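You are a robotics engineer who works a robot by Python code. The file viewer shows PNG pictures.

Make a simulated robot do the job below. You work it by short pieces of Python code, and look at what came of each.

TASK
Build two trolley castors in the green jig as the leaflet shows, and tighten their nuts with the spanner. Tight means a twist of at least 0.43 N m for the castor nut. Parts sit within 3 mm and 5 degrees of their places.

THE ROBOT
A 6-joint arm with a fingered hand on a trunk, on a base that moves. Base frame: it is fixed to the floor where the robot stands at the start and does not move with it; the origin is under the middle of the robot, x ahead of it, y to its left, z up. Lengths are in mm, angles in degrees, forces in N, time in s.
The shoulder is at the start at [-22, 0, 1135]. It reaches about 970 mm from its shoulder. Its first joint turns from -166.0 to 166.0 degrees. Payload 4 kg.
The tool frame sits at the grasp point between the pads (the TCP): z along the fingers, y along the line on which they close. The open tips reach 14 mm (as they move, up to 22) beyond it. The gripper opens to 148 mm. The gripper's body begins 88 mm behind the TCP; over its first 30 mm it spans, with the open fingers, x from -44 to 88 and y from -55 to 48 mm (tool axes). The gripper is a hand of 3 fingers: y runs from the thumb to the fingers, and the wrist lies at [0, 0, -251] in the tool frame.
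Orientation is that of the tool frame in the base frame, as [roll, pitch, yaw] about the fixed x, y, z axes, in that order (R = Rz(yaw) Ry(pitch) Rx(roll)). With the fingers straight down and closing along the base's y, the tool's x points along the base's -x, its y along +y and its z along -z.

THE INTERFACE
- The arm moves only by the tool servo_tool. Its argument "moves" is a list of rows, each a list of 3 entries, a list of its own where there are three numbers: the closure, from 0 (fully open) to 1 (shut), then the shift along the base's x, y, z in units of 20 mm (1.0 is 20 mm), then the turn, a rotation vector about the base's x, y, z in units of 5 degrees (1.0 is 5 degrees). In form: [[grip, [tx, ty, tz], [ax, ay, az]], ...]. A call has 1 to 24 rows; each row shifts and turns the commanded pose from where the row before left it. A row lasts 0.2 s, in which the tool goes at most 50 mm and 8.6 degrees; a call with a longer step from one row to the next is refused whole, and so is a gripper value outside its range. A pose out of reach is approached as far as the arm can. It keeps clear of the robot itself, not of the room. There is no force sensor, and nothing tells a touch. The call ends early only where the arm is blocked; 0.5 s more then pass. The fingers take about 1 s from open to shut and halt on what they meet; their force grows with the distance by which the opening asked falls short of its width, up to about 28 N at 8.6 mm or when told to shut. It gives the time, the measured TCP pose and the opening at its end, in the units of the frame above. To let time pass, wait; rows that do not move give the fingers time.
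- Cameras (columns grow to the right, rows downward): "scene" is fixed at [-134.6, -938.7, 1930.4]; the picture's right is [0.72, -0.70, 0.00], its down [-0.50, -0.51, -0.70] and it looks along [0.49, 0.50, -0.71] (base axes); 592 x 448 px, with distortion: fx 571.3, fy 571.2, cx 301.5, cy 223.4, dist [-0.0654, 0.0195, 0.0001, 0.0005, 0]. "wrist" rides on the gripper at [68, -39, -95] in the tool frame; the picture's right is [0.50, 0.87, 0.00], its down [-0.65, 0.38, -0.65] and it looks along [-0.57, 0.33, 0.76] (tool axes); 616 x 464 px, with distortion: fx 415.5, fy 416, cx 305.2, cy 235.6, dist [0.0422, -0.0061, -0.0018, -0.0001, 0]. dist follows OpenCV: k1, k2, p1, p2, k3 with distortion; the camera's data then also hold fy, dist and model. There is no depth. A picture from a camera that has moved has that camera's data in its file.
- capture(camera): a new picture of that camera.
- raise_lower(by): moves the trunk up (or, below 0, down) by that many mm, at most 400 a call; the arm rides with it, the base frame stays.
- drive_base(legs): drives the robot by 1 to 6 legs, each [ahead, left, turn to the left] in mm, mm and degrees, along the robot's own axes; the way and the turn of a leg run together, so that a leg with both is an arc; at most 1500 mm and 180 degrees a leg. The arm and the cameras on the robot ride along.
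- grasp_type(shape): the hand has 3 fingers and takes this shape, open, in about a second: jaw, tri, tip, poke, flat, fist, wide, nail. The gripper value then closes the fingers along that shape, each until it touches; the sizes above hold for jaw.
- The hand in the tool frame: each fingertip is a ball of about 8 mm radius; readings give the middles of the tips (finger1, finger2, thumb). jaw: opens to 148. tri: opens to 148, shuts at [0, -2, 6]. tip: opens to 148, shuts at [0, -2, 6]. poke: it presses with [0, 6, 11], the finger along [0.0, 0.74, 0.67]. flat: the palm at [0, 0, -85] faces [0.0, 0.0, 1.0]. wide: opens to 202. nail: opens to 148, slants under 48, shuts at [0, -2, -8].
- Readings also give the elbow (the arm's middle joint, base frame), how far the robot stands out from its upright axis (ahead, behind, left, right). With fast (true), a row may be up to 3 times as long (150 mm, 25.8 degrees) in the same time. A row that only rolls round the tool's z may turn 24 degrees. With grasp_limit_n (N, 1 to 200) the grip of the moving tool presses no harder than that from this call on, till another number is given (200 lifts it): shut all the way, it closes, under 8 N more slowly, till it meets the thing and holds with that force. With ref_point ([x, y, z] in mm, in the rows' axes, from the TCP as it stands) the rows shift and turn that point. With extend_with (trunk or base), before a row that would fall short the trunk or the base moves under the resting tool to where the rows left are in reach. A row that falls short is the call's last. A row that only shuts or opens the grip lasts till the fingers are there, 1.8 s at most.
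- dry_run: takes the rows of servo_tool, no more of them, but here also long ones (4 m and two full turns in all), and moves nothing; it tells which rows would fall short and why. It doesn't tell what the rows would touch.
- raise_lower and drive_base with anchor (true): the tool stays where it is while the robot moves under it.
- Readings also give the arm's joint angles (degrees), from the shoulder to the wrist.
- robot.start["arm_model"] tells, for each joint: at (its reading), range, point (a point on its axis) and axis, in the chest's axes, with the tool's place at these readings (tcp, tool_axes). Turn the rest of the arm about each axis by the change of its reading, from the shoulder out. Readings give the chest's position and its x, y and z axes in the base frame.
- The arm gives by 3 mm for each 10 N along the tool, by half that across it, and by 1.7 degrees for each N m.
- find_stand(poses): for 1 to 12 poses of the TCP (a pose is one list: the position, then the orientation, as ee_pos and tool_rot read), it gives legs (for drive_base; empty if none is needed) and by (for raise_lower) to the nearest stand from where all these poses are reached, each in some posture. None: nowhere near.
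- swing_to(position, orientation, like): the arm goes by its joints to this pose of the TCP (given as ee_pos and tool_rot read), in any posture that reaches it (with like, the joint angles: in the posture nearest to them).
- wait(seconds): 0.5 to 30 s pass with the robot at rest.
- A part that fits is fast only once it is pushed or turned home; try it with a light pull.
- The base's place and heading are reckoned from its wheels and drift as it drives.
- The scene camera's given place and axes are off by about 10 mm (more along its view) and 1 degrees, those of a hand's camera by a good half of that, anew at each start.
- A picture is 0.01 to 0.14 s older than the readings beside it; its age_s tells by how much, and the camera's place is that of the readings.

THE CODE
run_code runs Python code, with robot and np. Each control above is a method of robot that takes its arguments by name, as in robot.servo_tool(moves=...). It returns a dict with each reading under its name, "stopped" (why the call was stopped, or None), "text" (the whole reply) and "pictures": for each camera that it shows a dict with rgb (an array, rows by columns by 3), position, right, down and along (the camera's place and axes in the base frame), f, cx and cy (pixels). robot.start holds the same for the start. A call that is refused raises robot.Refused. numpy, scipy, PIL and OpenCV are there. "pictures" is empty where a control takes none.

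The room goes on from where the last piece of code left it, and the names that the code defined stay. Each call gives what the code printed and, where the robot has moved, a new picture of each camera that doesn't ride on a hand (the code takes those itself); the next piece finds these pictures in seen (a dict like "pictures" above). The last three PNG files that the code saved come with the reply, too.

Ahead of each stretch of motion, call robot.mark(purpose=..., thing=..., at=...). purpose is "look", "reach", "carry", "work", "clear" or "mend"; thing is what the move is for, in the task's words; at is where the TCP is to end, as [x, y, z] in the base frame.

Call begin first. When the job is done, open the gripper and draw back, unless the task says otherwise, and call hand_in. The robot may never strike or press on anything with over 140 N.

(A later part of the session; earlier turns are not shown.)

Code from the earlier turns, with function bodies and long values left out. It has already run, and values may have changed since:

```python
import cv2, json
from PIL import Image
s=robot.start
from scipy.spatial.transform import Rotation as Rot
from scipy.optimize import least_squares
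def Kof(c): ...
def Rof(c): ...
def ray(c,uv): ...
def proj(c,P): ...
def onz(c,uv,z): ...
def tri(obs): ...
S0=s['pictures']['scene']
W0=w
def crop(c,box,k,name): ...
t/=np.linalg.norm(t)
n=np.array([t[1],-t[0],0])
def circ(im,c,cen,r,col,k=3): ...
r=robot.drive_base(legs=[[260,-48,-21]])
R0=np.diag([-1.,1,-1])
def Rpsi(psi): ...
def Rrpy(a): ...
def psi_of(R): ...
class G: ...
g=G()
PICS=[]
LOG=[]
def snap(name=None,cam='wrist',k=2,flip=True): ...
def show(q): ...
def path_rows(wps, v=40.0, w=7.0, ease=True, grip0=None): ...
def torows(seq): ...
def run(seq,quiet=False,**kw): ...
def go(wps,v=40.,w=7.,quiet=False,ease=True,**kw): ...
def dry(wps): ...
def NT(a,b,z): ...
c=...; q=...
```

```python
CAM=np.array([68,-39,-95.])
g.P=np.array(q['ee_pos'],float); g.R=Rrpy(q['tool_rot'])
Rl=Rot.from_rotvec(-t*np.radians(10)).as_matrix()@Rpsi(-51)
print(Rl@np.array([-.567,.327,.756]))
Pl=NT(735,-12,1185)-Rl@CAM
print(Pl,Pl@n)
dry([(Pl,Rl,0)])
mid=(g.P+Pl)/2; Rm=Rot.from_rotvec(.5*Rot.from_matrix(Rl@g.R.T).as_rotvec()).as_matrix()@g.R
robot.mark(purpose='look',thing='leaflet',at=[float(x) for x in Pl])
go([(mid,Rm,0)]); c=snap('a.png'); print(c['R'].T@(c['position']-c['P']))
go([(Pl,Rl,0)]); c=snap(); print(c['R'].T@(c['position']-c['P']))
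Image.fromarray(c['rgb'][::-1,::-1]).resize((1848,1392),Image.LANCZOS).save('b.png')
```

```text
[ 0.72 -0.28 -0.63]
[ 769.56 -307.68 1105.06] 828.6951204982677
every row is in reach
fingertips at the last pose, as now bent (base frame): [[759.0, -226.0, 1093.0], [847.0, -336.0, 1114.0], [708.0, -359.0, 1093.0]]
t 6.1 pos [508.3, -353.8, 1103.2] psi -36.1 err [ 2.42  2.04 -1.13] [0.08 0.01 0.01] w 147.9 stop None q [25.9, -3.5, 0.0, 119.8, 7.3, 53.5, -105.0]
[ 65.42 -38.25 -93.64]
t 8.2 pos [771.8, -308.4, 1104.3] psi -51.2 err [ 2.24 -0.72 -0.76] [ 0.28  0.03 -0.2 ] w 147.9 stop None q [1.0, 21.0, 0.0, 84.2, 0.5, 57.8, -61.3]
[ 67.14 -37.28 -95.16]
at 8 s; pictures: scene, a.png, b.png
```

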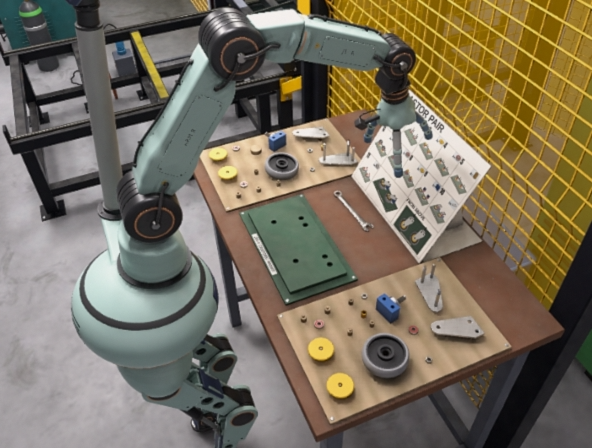

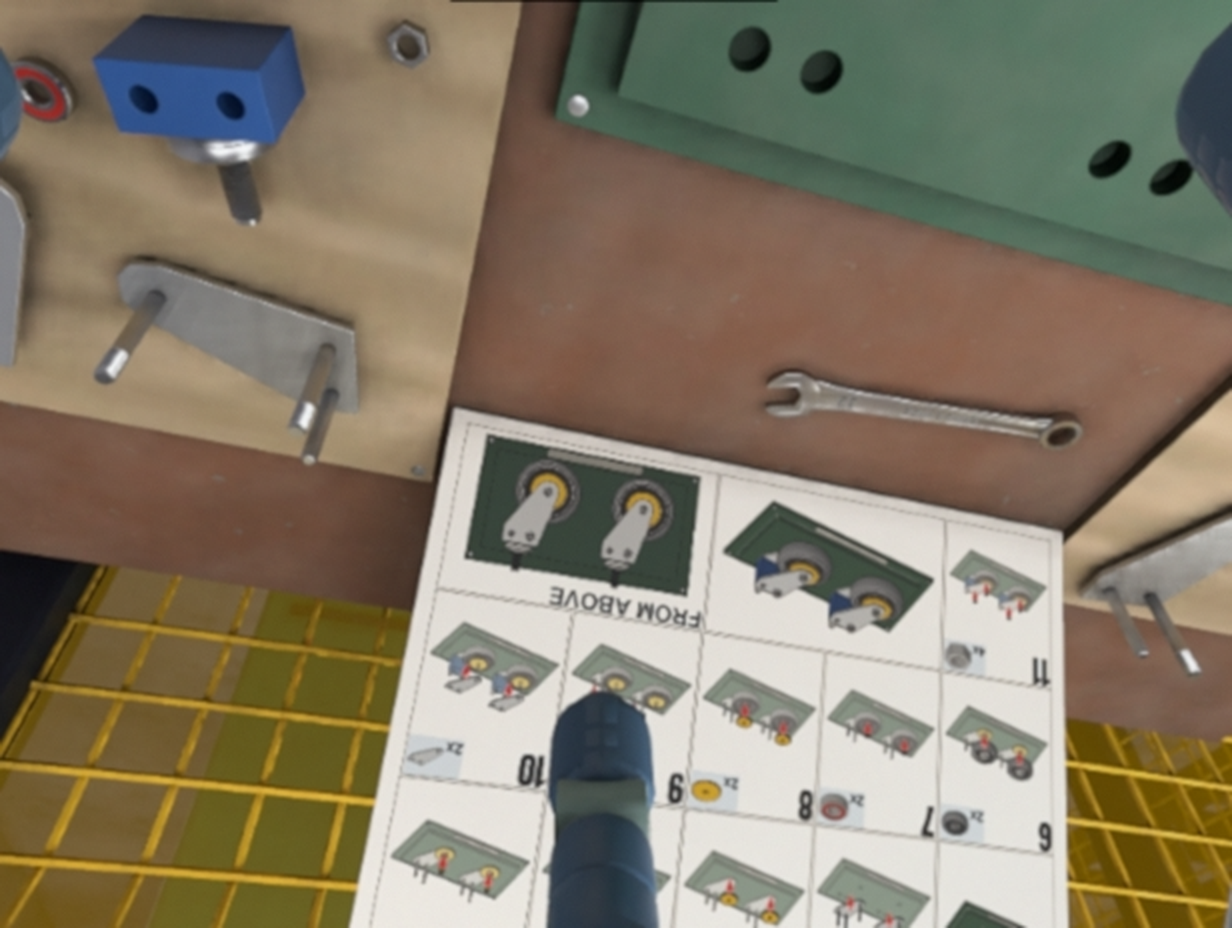

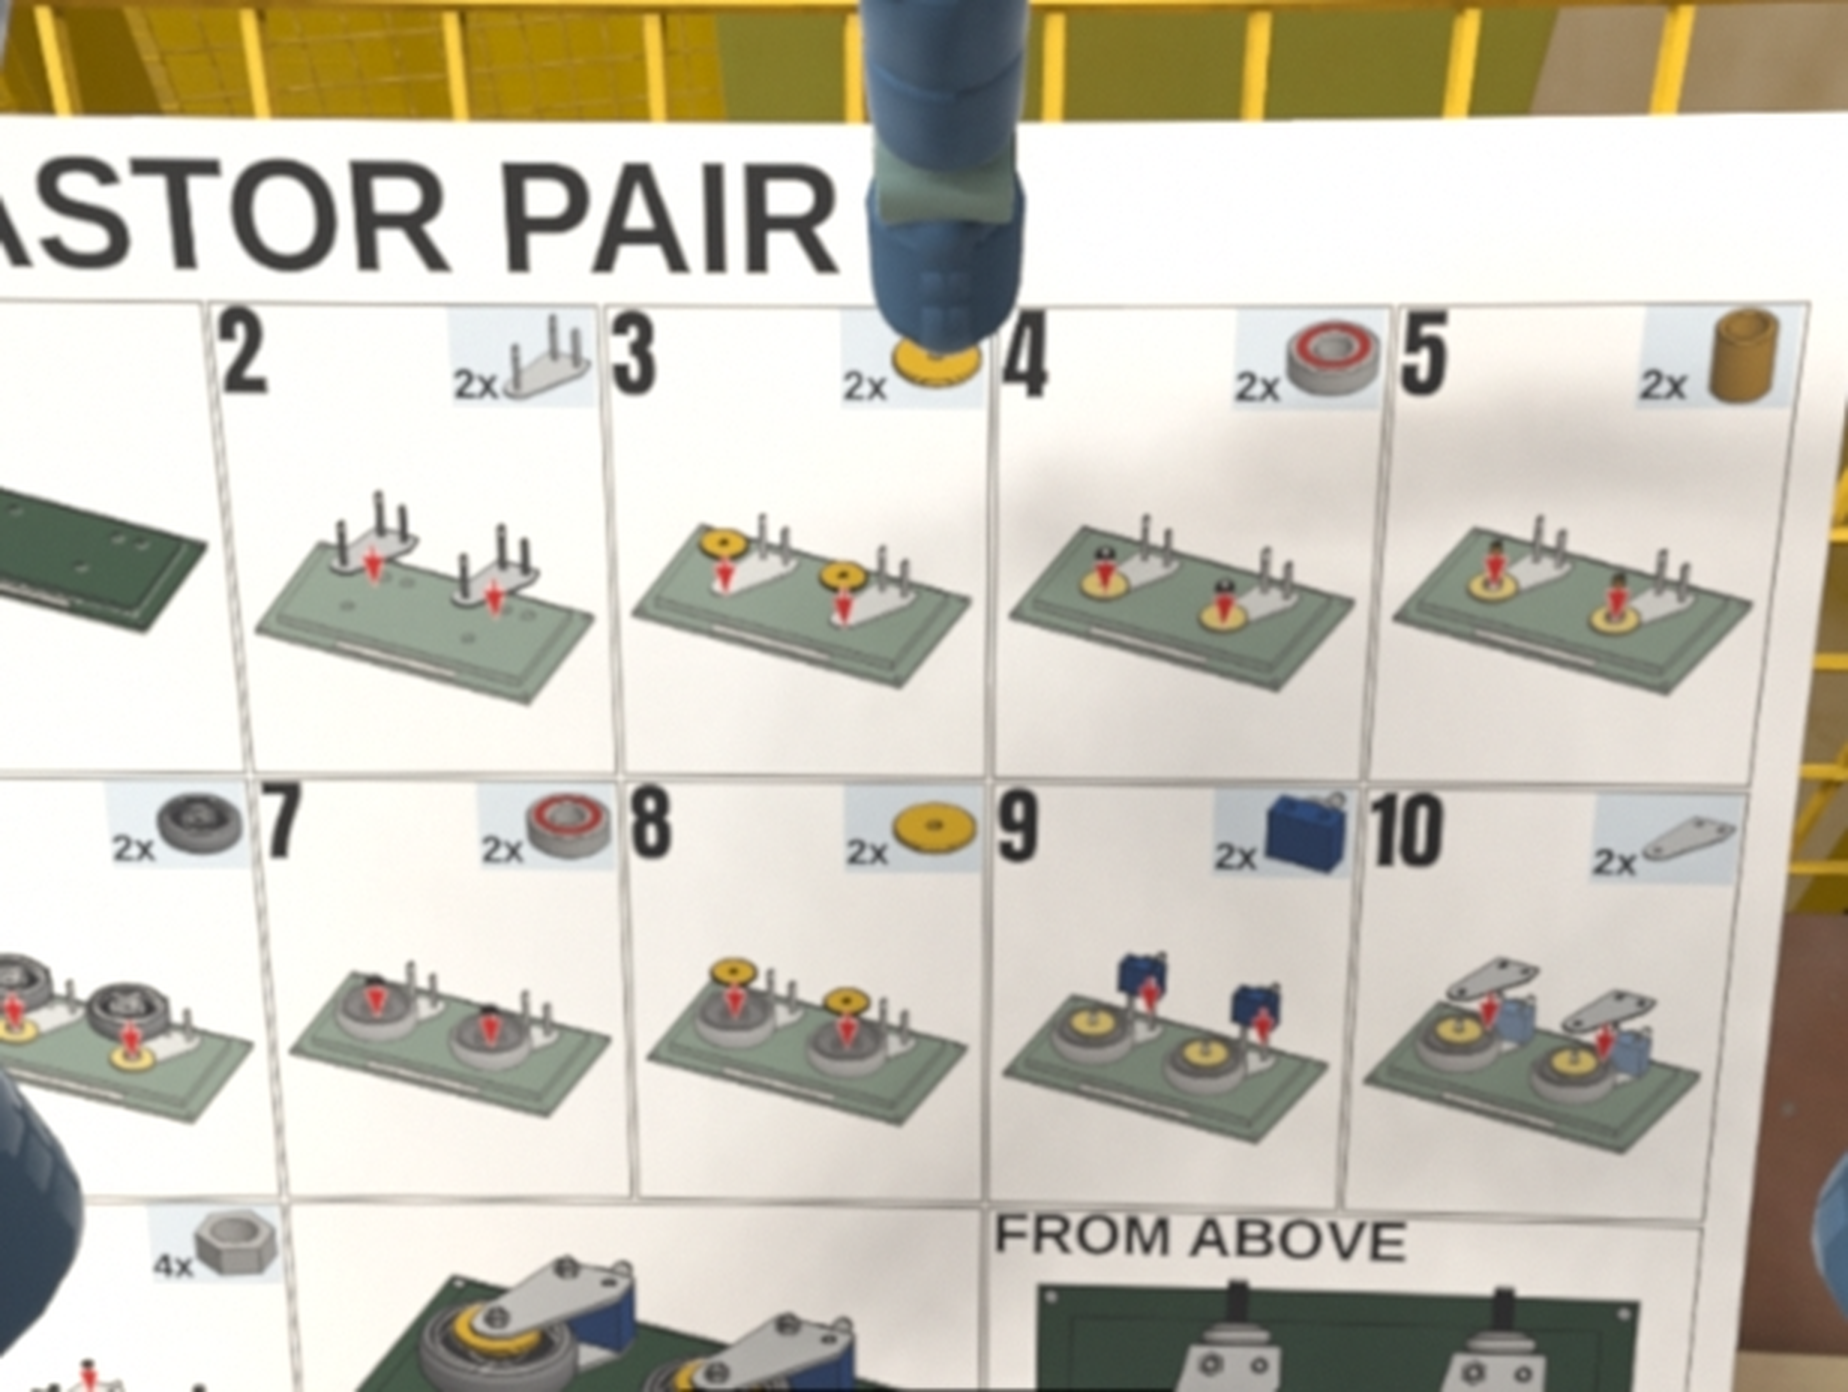

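```python
def cropf(c,box,k,name):
    x0,y0,x1,y1=box
    Image.fromarray(c['rgb'][y0:y1,x0:x1][::-1,::-1]).resize((int((x1-x0)*k),int((y1-y0)*k)),Image.LANCZOS).save(name)
print([(c['id'],c['position']) for c in PICS])
cropf(PICS[4],(210,200,540,350),5.5,'a.png')
cropf(PICS[5],(30,0,616,150),3.2,'b.png')
cropf(PICS[4],(0,0,240,250),6,'c.png')
```

```text
[(0, array([ 167.9, -414.7, 1200.3])), (1, array([ 167.8, -414.6, 1200.2])), (2, array([ 167.7, -414.6, 1200.2])), (3, array([ 167.7, -414.6, 1200.2])), (4, array([ 425.2, -344.4, 1189.9])), (5, array([ 686.4, -274.3, 1184.9]))]
at 8 s; pictures: a.png, b.png, c.png
```

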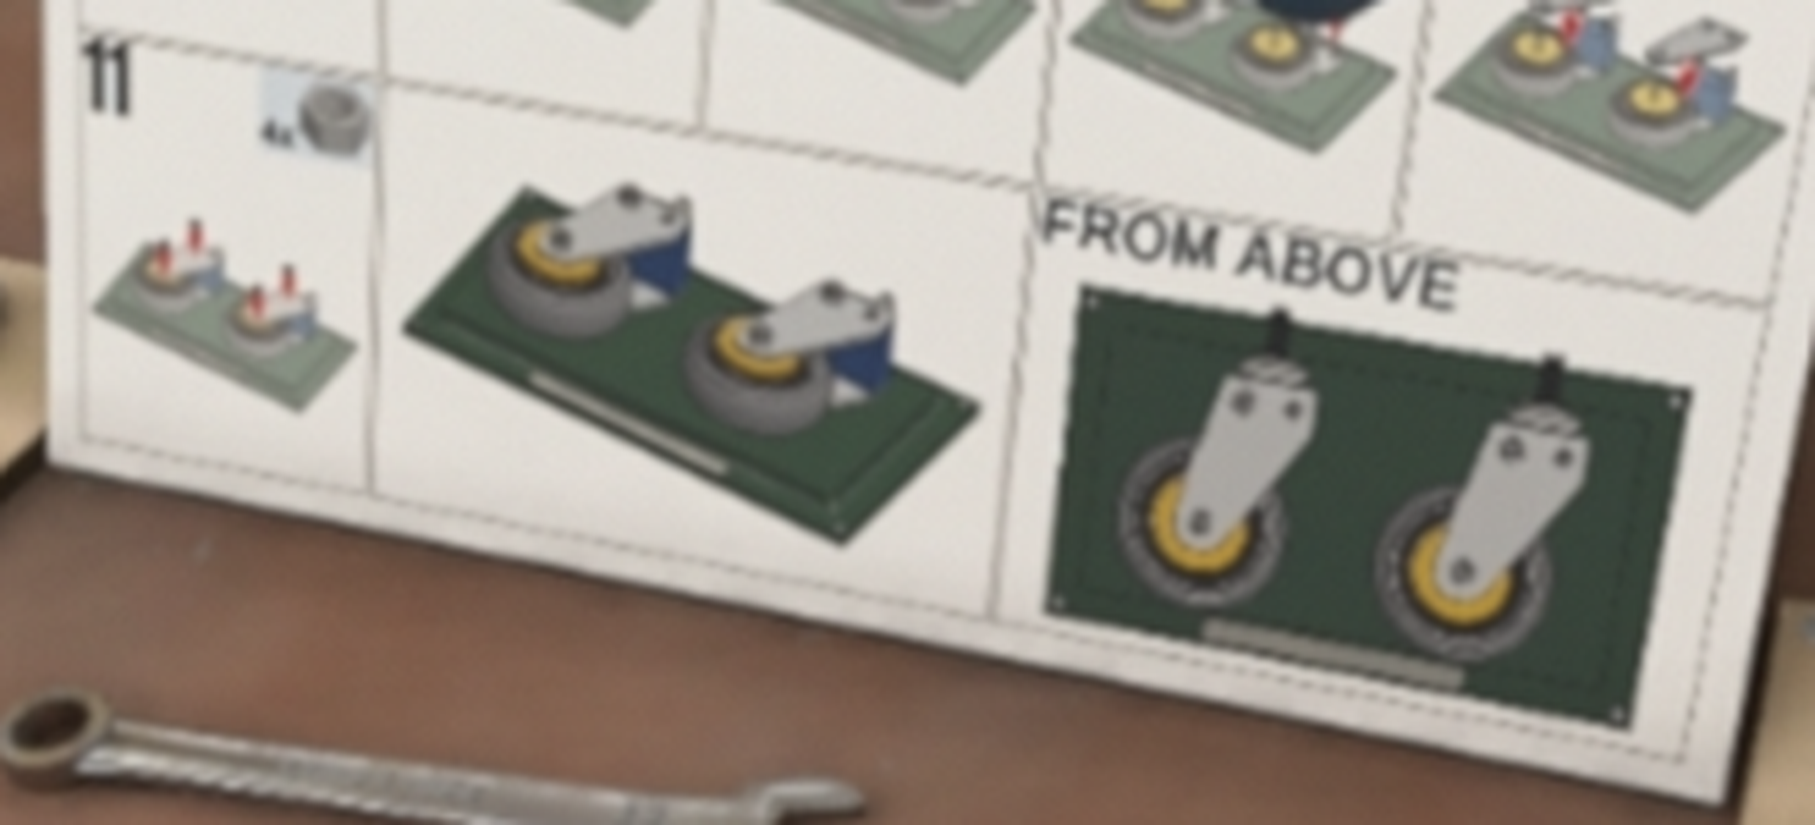

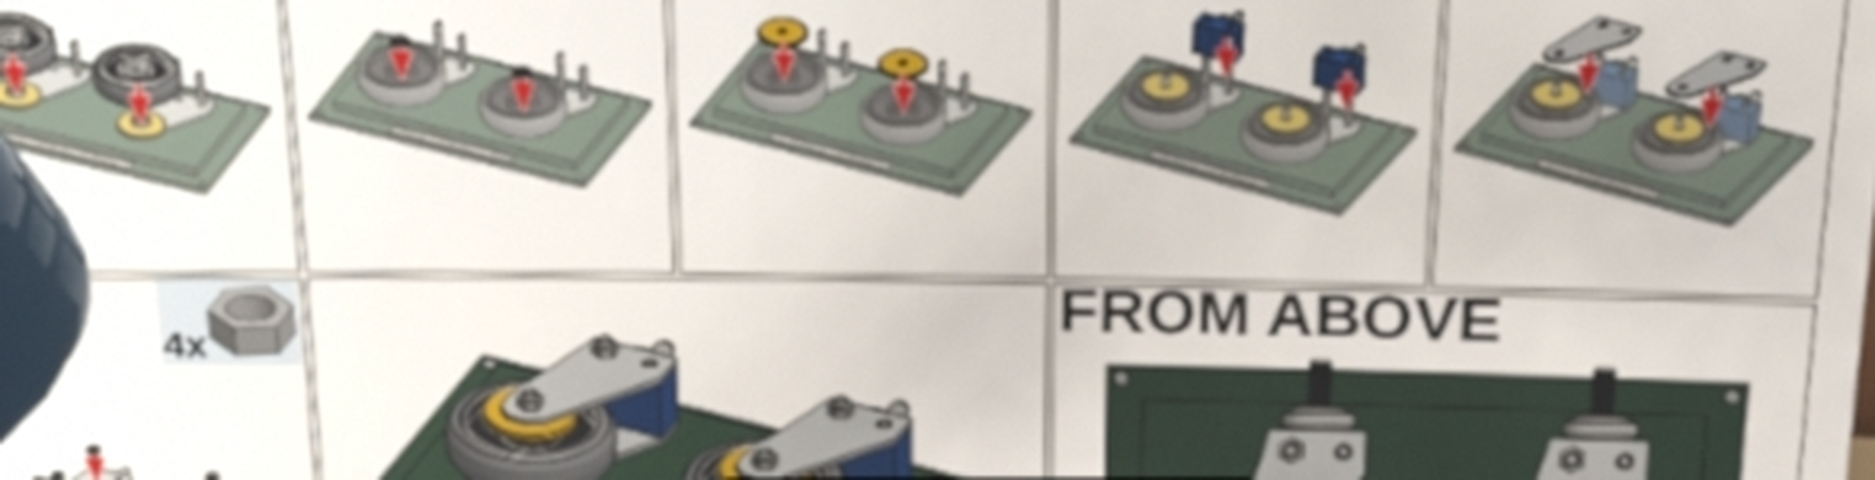

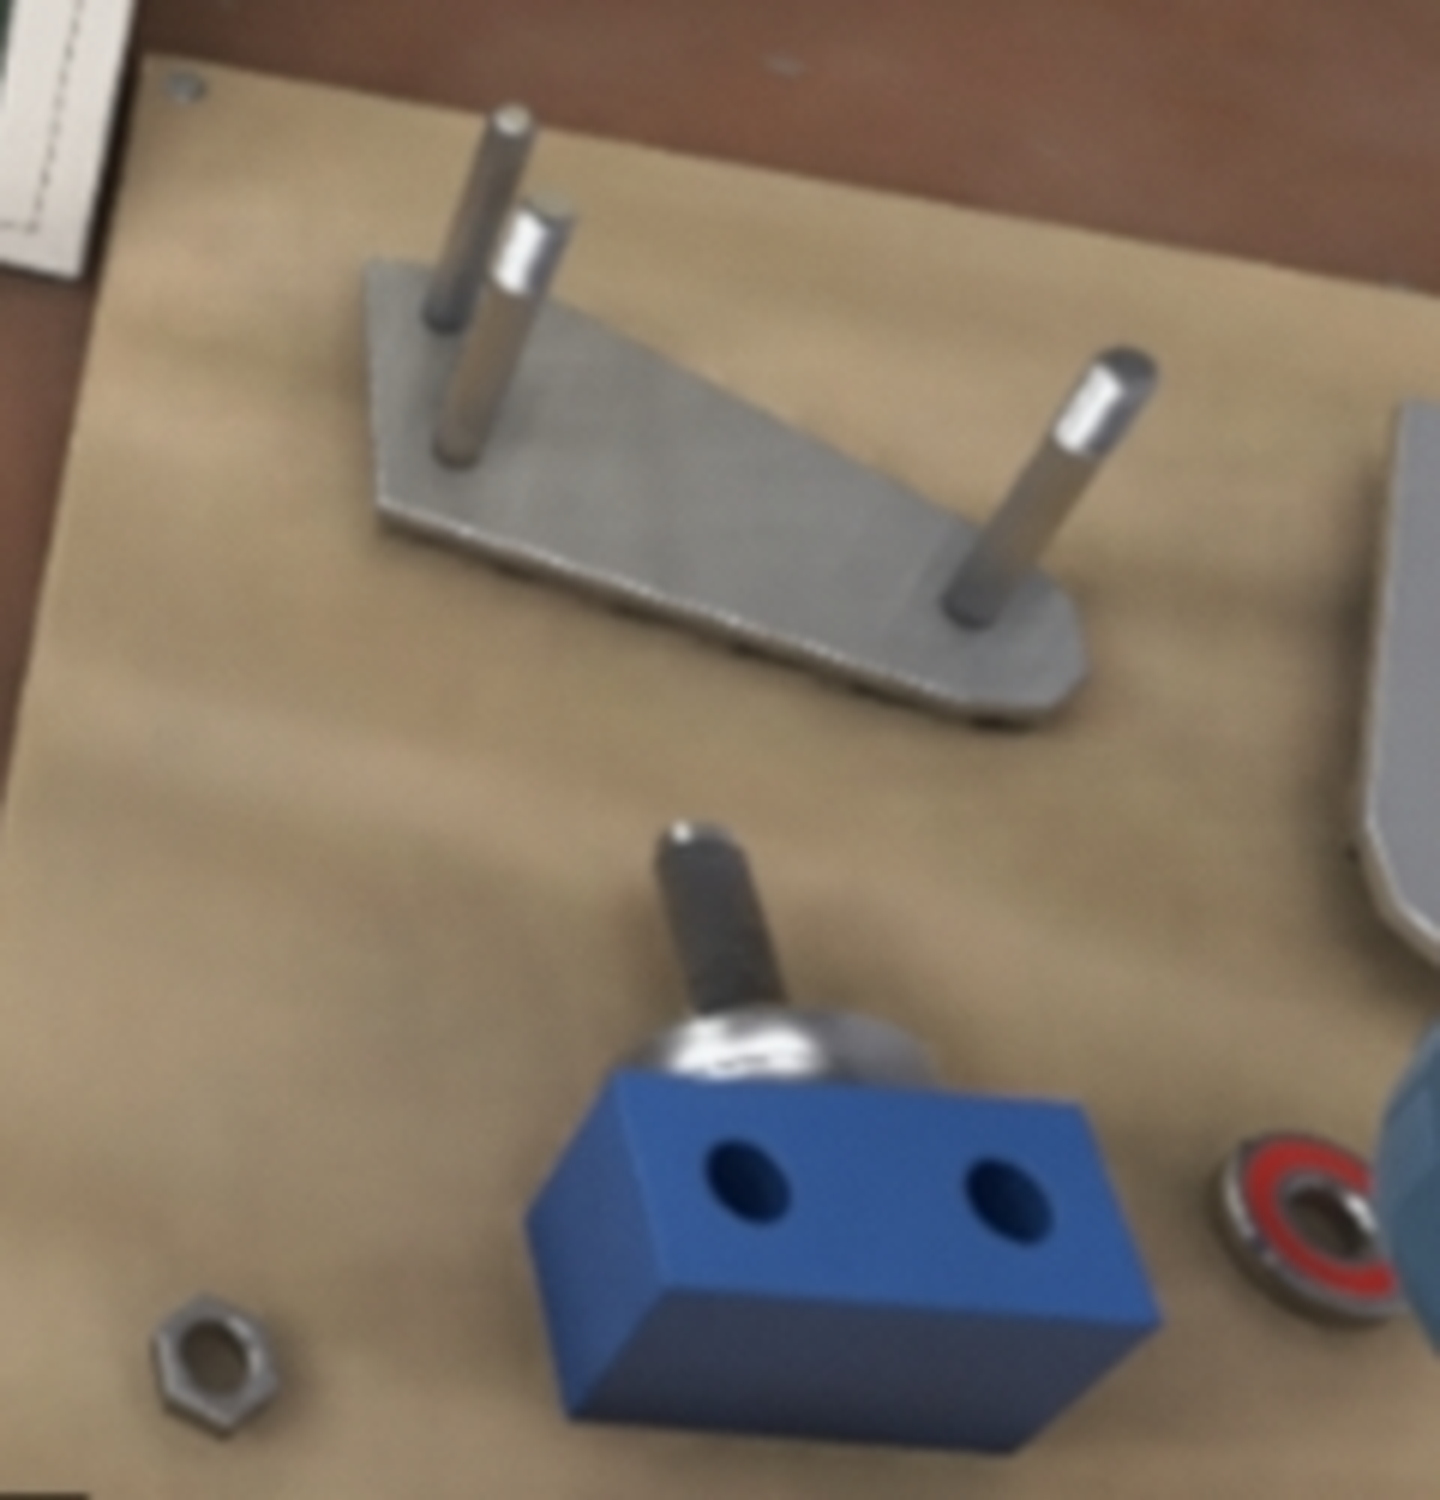

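```python
from scipy.ndimage import map_coordinates, gaussian_filter, gaussian_filter1d
def samp(img,uv): return np.stack([map_coordinates(img[...,k],[uv[...,1],uv[...,0]],order=1,mode='nearest') for k in range(img.shape[2])],-1)
def fimg(c):
    if 'fi' not in c: c['fi']=c['rgb'].astype(np.float32)
    return c['fi']
def circfit(c,P,r,pol=0,ch=(1/3,1/3,1/3),win=None,arc=(0,360),fixr=False,it=3,N=72,ret=False,minfrac=.3):
    # horizontal circle; pol=+1: brighter outside
    P=np.array(P,float).copy(); img=fimg(c)
    d=np.linalg.norm(P-c['position']); mmpx=d/c['f']
    if win is None: win=min(.6*r,4*mmpx)
    a=np.radians(np.linspace(arc[0],arc[1],N,endpoint=False)); U=np.c_[np.cos(a),np.sin(a),0*a]
    for k in range(it):
        rr=r+np.linspace(-win,win,41); st=rr[1]-rr[0]
        X=P+U[:,None,:]*rr[None,:,None]; uv=proj(c,X.reshape(-1,3)).reshape(N,41,2)
        V=samp(img,uv); sg=max(.5*mmpx/st,.5)
        if ch is None: D=np.linalg.norm(gaussian_filter1d(V,sg,axis=1,order=1),axis=2)
        else:
            D=gaussian_filter1d(V@np.array(ch),sg,axis=1,order=1); D=D*pol if pol else abs(D)
        j=D[:,1:-1].argmax(1)+1; i=np.arange(N); y0,y1,y2=D[i,j-1],D[i,j],D[i,j+1]
        off=np.clip((y0-y2)/(2*(y0-2*y1+y2)-1e-9),-1,1); re=rr[j]+off*st
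        ins=(uv[i,j,0]>2)&(uv[i,j,0]<img.shape[1]-3)&(uv[i,j,1]>3)&(uv[i,j,1]<img.shape[0]-3)
        ok=ins&(y1>minfrac*np.percentile(y1[ins],75))&(j>1)&(j<39)
        E=(P+U*re[:,None])[ok]
        f=(lambda x:np.linalg.norm(E[:,:2]-x[:2],axis=1)-(r if fixr else x[2]))
        o=least_squares(f,[P[0],P[1],r],loss='cauchy',f_scale=.3*mmpx)
        P[:2]=o.x[:2]; 
        if not fixr: r=o.x[2]
        win=max(win*.7,min(win,2.2*mmpx))
    res=np.median(abs(o.fun))/mmpx
    if ret: return P,r,res,proj(c,E)
    return P,r,res
def blob(c,uv,z,r,pol,**k):
    P,r,res=circfit(c,onz(c,uv,z),r,pol,**k); return proj(c,P)[0],r,res
S0['id']='S';W0=dict(W0);W0['id']='W0'
def h2(p): return (np.array(p,float)+.5)/2-1+.25
obs={} # (camid,name)->uv,sigma
def addb(c,name,uv,z,r,pol,sig=.3,**k):
    u,rr,res=blob(c,uv,z,r,pol,**k); obs[(c['id'],name)]=(u,sig); print(c['id'],name,u,'d',u-uv,'r %.2f res %.2f'%(rr,res))
for nm,uv in dict(RA=(815,558),RR=(679,605),RL=(717,620),LR=(870,680),LL=(902,693),LA=(1003,642)).items(): addb(PICS[1],nm,h2(uv),865,6,1)
for nm,uv in dict(RR=(749,49),RL=(821,71),LR=(1109,158),LL=(1170,175)).items(): addb(PICS[4],nm,h2(uv),865,6,1)
for nm,uv in dict(RA=(178,326),RR=(111,331.5),RL=(130.5,341.5),LR=(201,381),LL=(215,388),LA=(259,376)).items(): addb(W0,nm,np.array(uv),865,6,1)
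for nm,uv in dict(RA=(886,782),RR=(989,793),RL=(974,769),LR=(915,674),LL=(903,654),LA=(821,665)).items(): addb(S0,nm,np.array(uv)/3-.33,865,6,1)
for nm,uv in dict(jFR=(740,400),jBR=(570,599),jFL=(1164,614),jBL=(953,745),rFL=(716,320)).items(): addb(PICS[1],nm,h2(uv),853,3.5,-1,sig=.6)
for nm,uv in dict(jBR=(577,105)).items(): addb(PICS[4],nm,h2(uv),853,3.5,-1,sig=.6)
for nm,uv in dict(jFR=(149,252),jBR=(58,316),rFL=(140,218)).items(): addb(W0,nm,np.array(uv),853,3.5,-1,sig=.6)
for nm,uv in dict(jFR=(861,902),jBR=(1061,832),rFL=(842,947),jFL=(728,639),jBL=(904,588),rFR=(995,1255),rBR=(1522,1037)).items(): addb(S0,nm,np.array(uv)/3-.33,853,3.5,-1,sig=.6)
for c,l in((PICS[1],[(311,596),(366,606)]),(PICS[4],[(144,98),(230,105)])):
    for nm,uv in zip(('rB1','rB2'),l): addb(c,nm,h2(uv),895,4.5,1)
for nm,uv in dict(rB1=(735,341),rB2=(686,292)).items(): addb(S0,nm,np.array([270,250])+(np.array(uv)+.5)/6-.5,895,4.5,1)
```

```text
1 RA [407.51 278.81] d [0.51 0.31] r 7.13 res 0.09
1 RR [339.44 302.13] d [0.44 0.13] r 7.14 res 0.07
1 RL [358.66 309.74] d [0.66 0.24] r 6.98 res 0.06
1 LR [434.82 339.81] d [0.32 0.31] r 6.82 res 0.08
1 LL [450.8 346.2] d [0.3 0.2] r 6.79 res 0.11
1 LA [501.65 320.78] d [0.65 0.28] r 6.89 res 0.10
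4 RR [374.28  24.38] d [0.28 0.38] r 7.59 res 0.04
4 RL [410.19  35.7 ] d [0.19 0.7 ] r 7.59 res 0.04
4 LR [554.33  79.42] d [0.33 0.92] r 7.47 res 0.05
4 LL [584.9   88.53] d [0.4  1.53] r 7.40 res 0.05
W0 RA [177.11 325.6 ] d [-0.89 -0.4 ] r 7.00 res 0.11
W0 RR [110.97 331.28] d [-0.03 -0.22] r 7.14 res 0.06
W0 RL [129.69 341.4 ] d [-0.81 -0.1 ] r 7.05 res 0.08
W0 LR [200.35 380.32] d [-0.65 -0.68] r 6.82 res 0.09
W0 LL [214.47 387.99] d [-0.53 -0.01] r 6.76 res 0.09
W0 LA [258.03 375.85] d [-0.97 -0.15] r 6.77 res 0.08
S RA [295.18 260.43] d [0.18 0.09] r 6.41 res 0.05
S RR [329.21 263.83] d [-0.12 -0.18] r 6.59 res 0.08
S RL [324.42 256.02] d [0.08 0.02] r 6.35 res 0.10
S LR [304.88 224.36] d [0.21 0.02] r 6.27 res 0.09
S LL [300.69 217.74] d [0.02 0.07] r 6.12 res 0.09
S LA [273.31 221.44] d [-0.03  0.1 ] r 6.27 res 0.11
1 jFR [370.04 198.98] d [ 0.54 -0.52] r 4.04 res 0.15
1 jBR [284.69 299.34] d [0.19 0.34] r 4.01 res 0.10
1 jFL [582.03 306.29] d [ 0.53 -0.21] r 3.66 res 0.07
1 jBL [476.22 372.43] d [0.22 0.43] r 2.91 res 0.11
1 rFL [358.72 159.52] d [1.22 0.02] r 3.24 res 0.20
4 jBR [288.64  52.63] d [0.64 0.63] r 4.03 res 0.06
W0 jFR [148.79 252.1 ] d [-0.21  0.1 ] r 4.01 res 0.08
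W0 jBR [ 57.49 316.12] d [-0.51  0.12] r 3.96 res 0.11
W0 rFL [139.92 218.37] d [-0.08  0.37] r 2.98 res 0.16
S jFR [286.72 300.18] d [ 0.05 -0.15] r 3.71 res 0.04
S jBR [353.16 276.84] d [-0.17 -0.16] r 3.61 res 0.02
S rFL [280.23 315.37] d [-0.1   0.03] r 3.24 res 0.06
S jFL [242.31 212.63] d [-0.03 -0.04] r 3.56 res 0.02
S jBL [300.9  195.56] d [-0.1  -0.11] r 3.76 res 0.01
S rFR [331.38 417.97] d [ 0.05 -0.04] r 2.81 res 0.11
S rBR [504.33 343.3 ] d [-2.67 -2.04] r 12.29 res 0.09
1 rB1 [155.14 297.66] d [0.14 0.16] r 4.09 res 0.07
1 rB2 [182.27 302.79] d [-0.23  0.29] r 4.10 res 0.06
4 rB1 [71.38 49.31] d [-0.12  0.81] r 4.55 res 0.05
4 rB2 [114.87  52.54] d [0.37 0.54] r 4.56 res 0.05
S rB1 [392.06 306.29] d [-0.02 -0.12] r 3.84 res 0.06
S rB2 [383.76 298.39] d [-0.15  0.14] r 3.57 res 0.06
at 8 s; pictures: none, as the robot has not moved
```

```python
obs.pop(('S','rBR'),None)
def getc(i): return S0 if i=='S' else W0 if i=='W0' else PICS[i]
def mkcam(c,pos,Rc):
    d=dict(c); d['position']=pos; d['right'],d['down'],d['along']=Rc; return d
def pproj(c,pos,Rc,P):
    Q=(P-pos)@Rc.T; x=Q[:,0]/Q[:,2];y=Q[:,1]/Q[:,2];r2=x*x+y*y;k1,k2,p1,p2,k3=c['dist']
    f=1+k1*r2+k2*r2*r2
    return np.c_[c['f']*(x*f+2*p1*x*y+p2*(r2+2*x*x))+c['cx'],c['fy']*(y*f+p1*(r2+2*y*y)+2*p2*x*y)+c['cy']]
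rv=lambda v:Rot.from_rotvec(np.radians(v)).as_matrix()
g.W={}; g.mount=np.zeros(6); g.dp={}
def campose(i,mount,dp,base):
    c=getc(i); Rc=Rof(c); pos=np.array(c['position'],float)
    if i!='S':
        pos=pos+Rc.T@mount[:3]; Rc=rv(mount[3:])@Rc
    if i in('S','W0'):
        B=rv([0,0,base[2]]); pos=B@(pos-[243,-94,0])+[243+base[0],-94+base[1],0]; Rc=Rc@B.T
    return pos+dp[:3],Rc@rv(dp[3:]).T
FLAT={'jig':['RA','RR','RL','LR','LL','LA'],'js':['jFR','jBR','jFL','jBL'],'ts':['rFL','rFR','rBR','rBL','lFL','lFR','lBL','lBR']}
def BA(verbose=True,sp=1.0,sr=.15,extra=None):
    cams=sorted({k[0] for k in obs},key=str); names=sorted({k[1] for k in obs})
    cnt={m:sum(1 for k in obs if k[1]==m) for m in names}
    names=[m for m in names if cnt[m]>1]
    for m in names:
        if m not in g.W: g.W[m]=tri([(getc(k[0]),v[0]) for k,v in obs.items() if k[1]==m])[0]
    per={i:[(names.index(k[1]),v[0],v[1]) for k,v in obs.items() if k[0]==i and k[1] in names] for i in cams}
    per={i:(np.array([a[0] for a in l]),np.array([a[1] for a in l]),np.array([a[2] for a in l])) for i,l in per.items() if l}
    cams=list(per)
    x0=np.r_[g.mount,getattr(g,'base',np.zeros(3)),np.ravel([g.dp.get(i,np.zeros(6)) for i in cams]),np.ravel([g.W[m] for m in names])]
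    nc=len(cams)
    def f(x,det=False):
        mo=x[:6];ba=x[6:9];dp=x[9:9+6*nc].reshape(-1,6);W=x[9+6*nc:].reshape(-1,3)
        out=[mo[:3]/4,mo[3:]/.5,ba/[5,5,.5]];D={}
        for j,i in enumerate(cams):
            pos,Rc=campose(i,mo,dp[j],ba); ix,uv,sg=per[i]
            e=pproj(getc(i),pos,Rc,W[ix])-uv; D[i]=e
            e=(e/sg[:,None]).ravel(); out.append(np.sign(e)*np.sqrt(2*4*(np.sqrt(1+e*e/4)-1)+1e-12))
            out+= [dp[j,:3]/12,dp[j,3:]/1.] if i=='S' else [dp[j,:3]/sp,dp[j,3:]/sr]
        for l in FLAT.values():
            z=np.array([W[names.index(m),2] for m in l if m in names])
            if len(z)>1: out.append((z-z.mean())/.05)
        if extra: out.append(extra(mo,dict(zip(names,W))))
        return D if det else np.concatenate(out)
    o=least_squares(f,x0,x_scale='jac'); x=o.x
    g.mount=x[:6];g.base=x[6:9]
    for j,i in enumerate(cams): g.dp[i]=x[9+6*j:15+6*j]
    for j,m in enumerate(names): g.W[m]=x[9+6*nc+3*j:12+6*nc+3*j]
    sd=np.sqrt(np.diag(np.linalg.inv(o.jac.T@o.jac)))
    if verbose:
        print('cost',o.cost,'mount',g.mount,'+-',sd[:6],'base',g.base)
        D=f(x,True)
        for i in cams: print(i,g.dp[i],'rms %.2f'%np.sqrt((D[i]**2).mean()),'max %.2f'%abs(D[i]).max(),names[per[i][0][abs(D[i]).max(1).argmax()]],len(D[i]))
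        for j,m in enumerate(names): print(m,g.W[m],sd[9+6*nc+3*j:12+6*nc+3*j])
def CC(i):
    if isinstance(i,dict): i=i['id']
    c=getc(i); fimg(c); return mkcam(c,*campose(i,g.mount,g.dp.get(i,np.zeros(6)),g.base))
BA()
```

```text
cost 5.6979416398022185 mount [-0.94  2.33  2.8  -0.27 -0.89  0.19] +- [3.76 3.69 3.72 0.21 0.25 0.27] base [ 0.38  3.46 -0.07]
1 [-0.05  0.27 -0.61  0.02  0.09 -0.05] rms 0.07 max 0.16 jFR 13
4 [ 0.03 -0.4   0.57 -0.04 -0.03  0.1 ] rms 0.04 max 0.06 LL 7
S [-5.72  2.73  3.55  1.17  0.17 -0.11] rms 0.11 max 0.28 jFR 13
W0 [0.06 0.12 0.01 0.05 0.   0.02] rms 0.06 max 0.11 jFR 9
LA [ 544.59 -101.74  873.97] [5.12 5.51 5.  ]
LL [ 605.74 -143.04  873.97] [5.2  5.33 5.  ]
LR [ 595.65 -168.95  873.97] [5.05 5.16 5.  ]
RA [ 490.37 -241.08  873.97] [4.4  4.65 5.  ]
RL [ 551.59 -282.33  873.97] [4.48 4.51 5.  ]
RR [ 541.44 -308.37  873.97] [4.37 4.38 5.  ]
jBL [676.8  -71.61 862.55] [6.14 6.01 5.1 ]
jBR [ 559.66 -372.12  862.55] [4.35 4.21 5.1 ]
jFL [515.31  -7.33 862.55] [5.58 6.38 5.1 ]
jFR [ 397.4  -308.5   862.55] [4.06 4.3  5.1 ]
rB1 [ 529.21 -512.82  904.5 ] [3.88 3.77 4.89]
rB2 [ 533.39 -485.1   904.44] [3.92 3.82 4.88]
rFL [ 356.8  -330.17  861.51] [4.16 4.2  5.4 ]
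at 8 s; pictures: none, as the robot has not moved
```

```python
from PIL import ImageDraw
tj=g.W['LA']-g.W['RA'];tj/=np.linalg.norm(tj); t=tj.copy(); n=np.array([t[1],-t[0],0])
def zoom(c,box,k,name=None,pts=None,lines=None,step=10,gamma=1.):
    x0,y0,x1,y1=[int(v) for v in box]
    M=np.array([[1/k,0,x0+.5/k-.5],[0,1/k,y0+.5/k-.5]])
    im=cv2.warpAffine(c['rgb'],M,(int((x1-x0)*k),int((y1-y0)*k)),flags=cv2.INTER_CUBIC|cv2.WARP_INVERSE_MAP)
    if gamma!=1: im=(255*(im/255.)**gamma).astype(np.uint8)
    im=np.ascontiguousarray(im)
    T=lambda uv:(np.array(uv,float).reshape(-1,2)-[x0,y0]+.5)*k-.5
    for L in (lines or []):
        col=(0,255,0)
        if isinstance(L,tuple): L,col=L
        cv2.polylines(im,[(T(L)*16).round().astype(np.int32)],False,col,1,cv2.LINE_AA,4)
    if pts is not None:
        for p in T(pts): cv2.circle(im,tuple(int(v) for v in (p*16).round()),24,(255,0,255),-1,cv2.LINE_AA,4)
    for x in range(-(-x0//step)*step,x1,step):
        X=int(T([x,0])[0,0]); cv2.line(im,(X,0),(X,8),(255,255,0),1); cv2.putText(im,str(x),(X-12,20),0,.4,(255,255,0),1,cv2.LINE_AA)
    for y in range(-(-y0//step)*step,y1,step):
        Y=int(T([0,y])[0,1]); cv2.line(im,(0,Y),(8,Y),(255,255,0),1); cv2.putText(im,str(y),(10,Y+4),0,.4,(255,255,0),1,cv2.LINE_AA)
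    if name: Image.fromarray(im).save(name)
    return im
def ortho(c,cen,half,z,k=6,name=None,step=10,hy=None,gamma=1.):
    # top view of plane z; picture up = +x, picture right = -y
    hy=hy or half
    xs=cen[0]+half-(np.arange(int(2*half*k))+.5)/k; ys=cen[1]+hy-(np.arange(int(2*hy*k))+.5)/k
    X,Y=np.meshgrid(xs,ys,indexing='ij'); uv=pproj(c,np.array(c['position']),Rof(c),np.c_[X.ravel(),Y.ravel(),np.full(X.size,z)]).reshape(*X.shape,2).astype(np.float32)
    im=cv2.remap(c['rgb'],uv[...,0],uv[...,1],cv2.INTER_CUBIC)
    if gamma!=1: im=(255*(im/255.)**gamma).astype(np.uint8)
    for x in range(int(np.ceil(xs[-1]/step))*step,int(xs[0])+1,step):
        Yp=int((xs[0]-x)*k); cv2.line(im,(0,Yp),(8,Yp),(255,255,0),1); cv2.putText(im,str(x),(10,Yp+4),0,.4,(255,255,0),1,cv2.LINE_AA)
    for y in range(int(np.ceil(ys[-1]/step))*step,int(ys[0])+1,step):
        Xp=int((ys[0]-y)*k); cv2.line(im,(Xp,0),(Xp,8),(255,255,0),1); cv2.putText(im,str(y),(Xp-14,20),0,.4,(255,255,0),1,cv2.LINE_AA)
    if name: Image.fromarray(im).save(name)
    return im
def ring(P,r,N=60):
    a=np.linspace(0,2*np.pi,N); return np.array(P,float)+np.c_[r*np.cos(a),r*np.sin(a),0*a]
zoom(PICS[4],(35,115,195,245),9,'a.png')
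zoom(PICS[1],(90,300,200,400),11,'b.png')
zoom(S0,(405,255,495,345),12,'c.png')
```

```text
at 8 s; pictures: a.png, b.png, c.png
```

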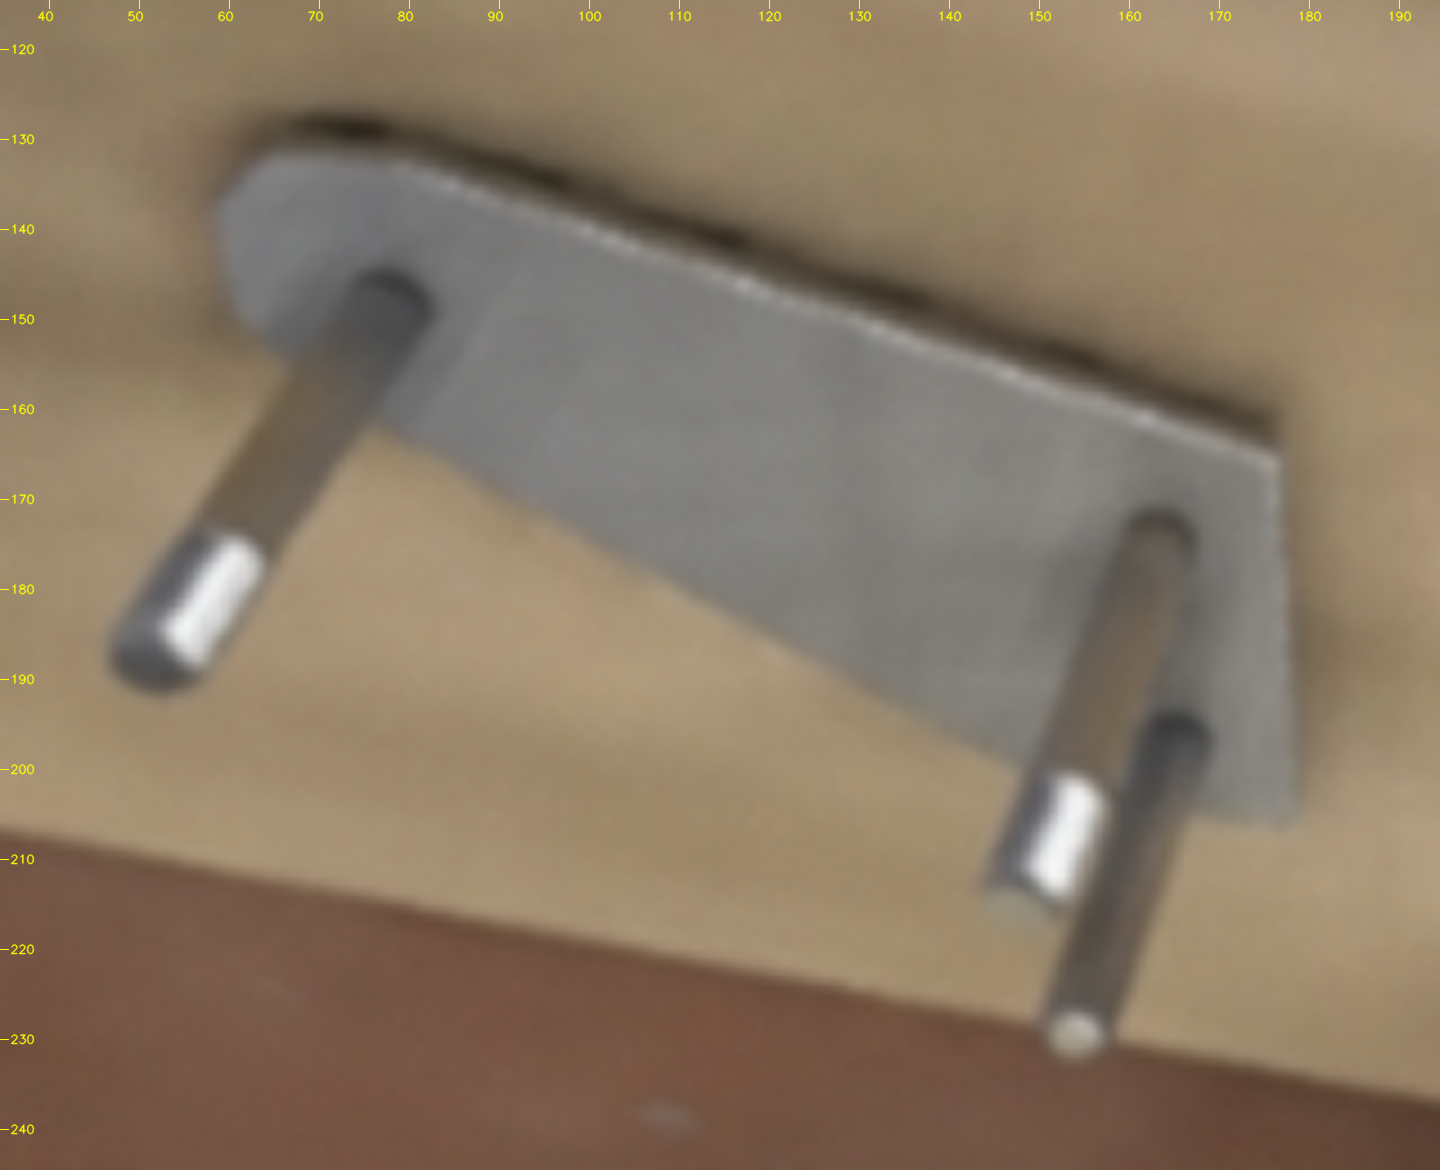

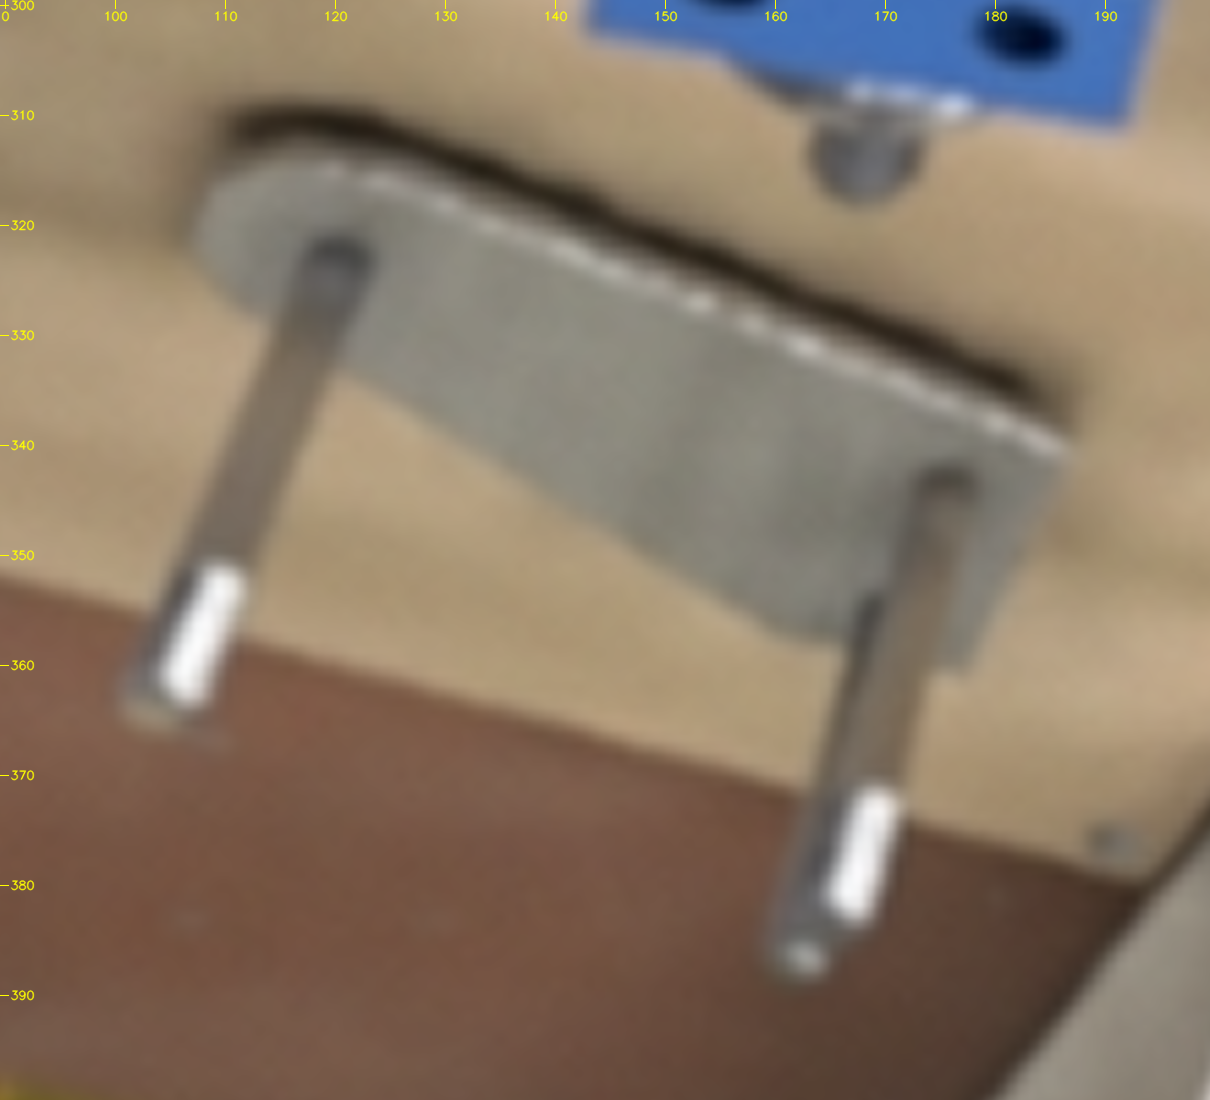

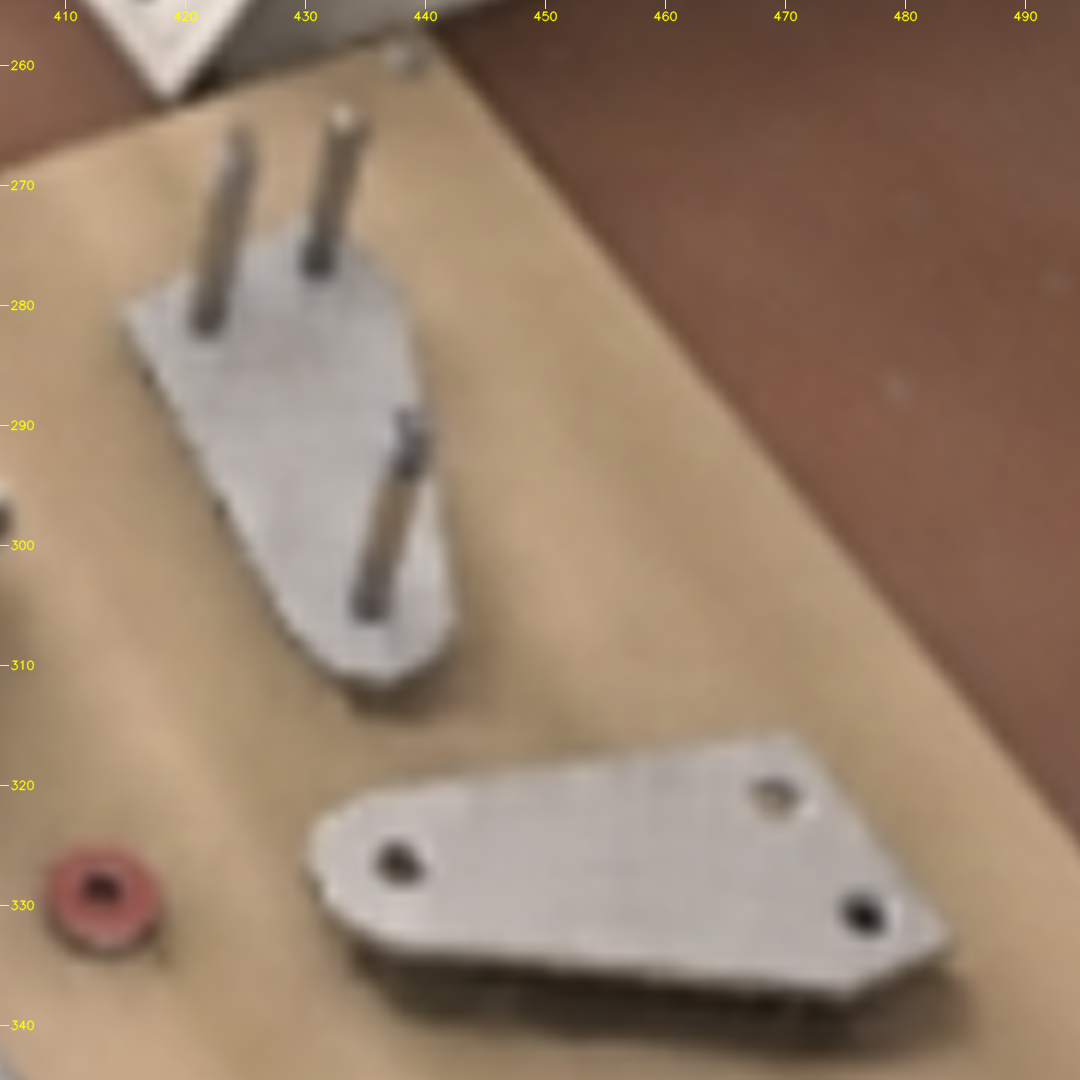

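```python
def T3(**k): 
    o=[(CC('S' if a=='S' else 'W0' if a=='W0' else int(a[1:])),np.array(b,float)) for a,b in k.items()]
    return tri(o)
L={'A':dict(p4=(77.5,149),p1=(120,323.5),S=(435.3,305)),'L':dict(p4=(163.3,174.5),p1=(175.5,344),S=(421.7,281.3)),'Rr':dict(p4=(165,197),S=(431,276.5)),
'Atop':dict(p4=(52.3,187.5),p1=(104.3,364),S=(438.8,289.7)),'Ltop':dict(p4=(148.4,214.5),S=(424.7,265.8)),'Rtop':dict(p4=(154,229.5),p1=(162.7,386.5),S=(433.2,264.3)),
'c1':dict(p4=(176.7,165.7),p1=(187.3,340.7),S=(414.7,280.5)),'c2':dict(p4=(179,206.3),p1=(177.3,361)),'c3':dict(p1=(160.5,357),S=(438.3,279.5))}
for k,v in L.items(): print(k,*T3(**v))
ortho(CC(4),(630,-550),70,868,7,'a.png')
# leaflet
print('top right',T3(S=(490.3,165.3),p1=(0,0))[0]*0)
for nm,v in {'BR':dict(S=(418.7,262.5),p4=(227,204),p1=(213.5,360.5)),'BL':dict(S=(352,175.5),p4=(531,265.5),p1=(413,419.5))}.items():
    P,e=T3(**v);print(nm,P,P@n,P@t,e)
    d=ray(CC('S'),{'BR':(490.3,165.3),'BL':(405.3,87)}[nm])[0];o=CC('S')['position'];Q=o+d*((P-o)@t)/(d@t);print(' top',Q,Q@n)
```

```text
A [ 622.77 -568.45  873.38] [array([-0. , -0.7]), array([0.1, 0.2]), array([ 0.2, -0.1])]
L [ 657.28 -503.03  872.78] [array([-0.1, -0.1]), array([0.1, 0.1]), array([0., 0.])]
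Rr [ 683.98 -510.25  873.71] [array([0. , 0.1]), array([-0.,  0.])]
Atop [ 622.72 -567.4   928.82] [array([-0.4,  0.3]), array([ 0.3, -0.4]), array([ 0. , -0.1])]
Ltop [ 657.38 -502.27  928.51] [array([-0., -0.]), array([ 0., -0.])]
Rtop [ 683.59 -509.38  918.6 ] [array([ 0.1, -0.8]), array([-0.1,  0.3]), array([ 0.1, -0.1])]
c1 [ 649.73 -488.31  870.8 ] [array([-0.2, -0.2]), array([ 0. , -0.4]), array([ 0.1, -0.3])]
c2 [ 699.88 -502.18  870.55] [array([-0.3,  0.2]), array([ 0.2, -0.1])]
c3 [ 693.61 -525.52  869.33] [array([-0.4, -0.9]), array([-0. , -0.5])]
top right [ 0. -0.  0.]
BR [ 710.27 -455.45  859.37] 827.0760796451227 -166.92510943073842 [array([-0.1,  0. ]), array([ 0.5, -0. ]), array([-0.5,  0.1])]
 top [ 848.95 -509.4  1120.62] 975.8807884504415
BL [ 848.94 -107.39  853.28] 830.113820485409 207.72467879815682 [array([-0.2, -0.1]), array([-0.9,  0.4]), array([ 0.2, -0.2])]
 top [ 986.92 -161.07 1112.22] 978.1645721630586
at 8 s; pictures: a.png
```

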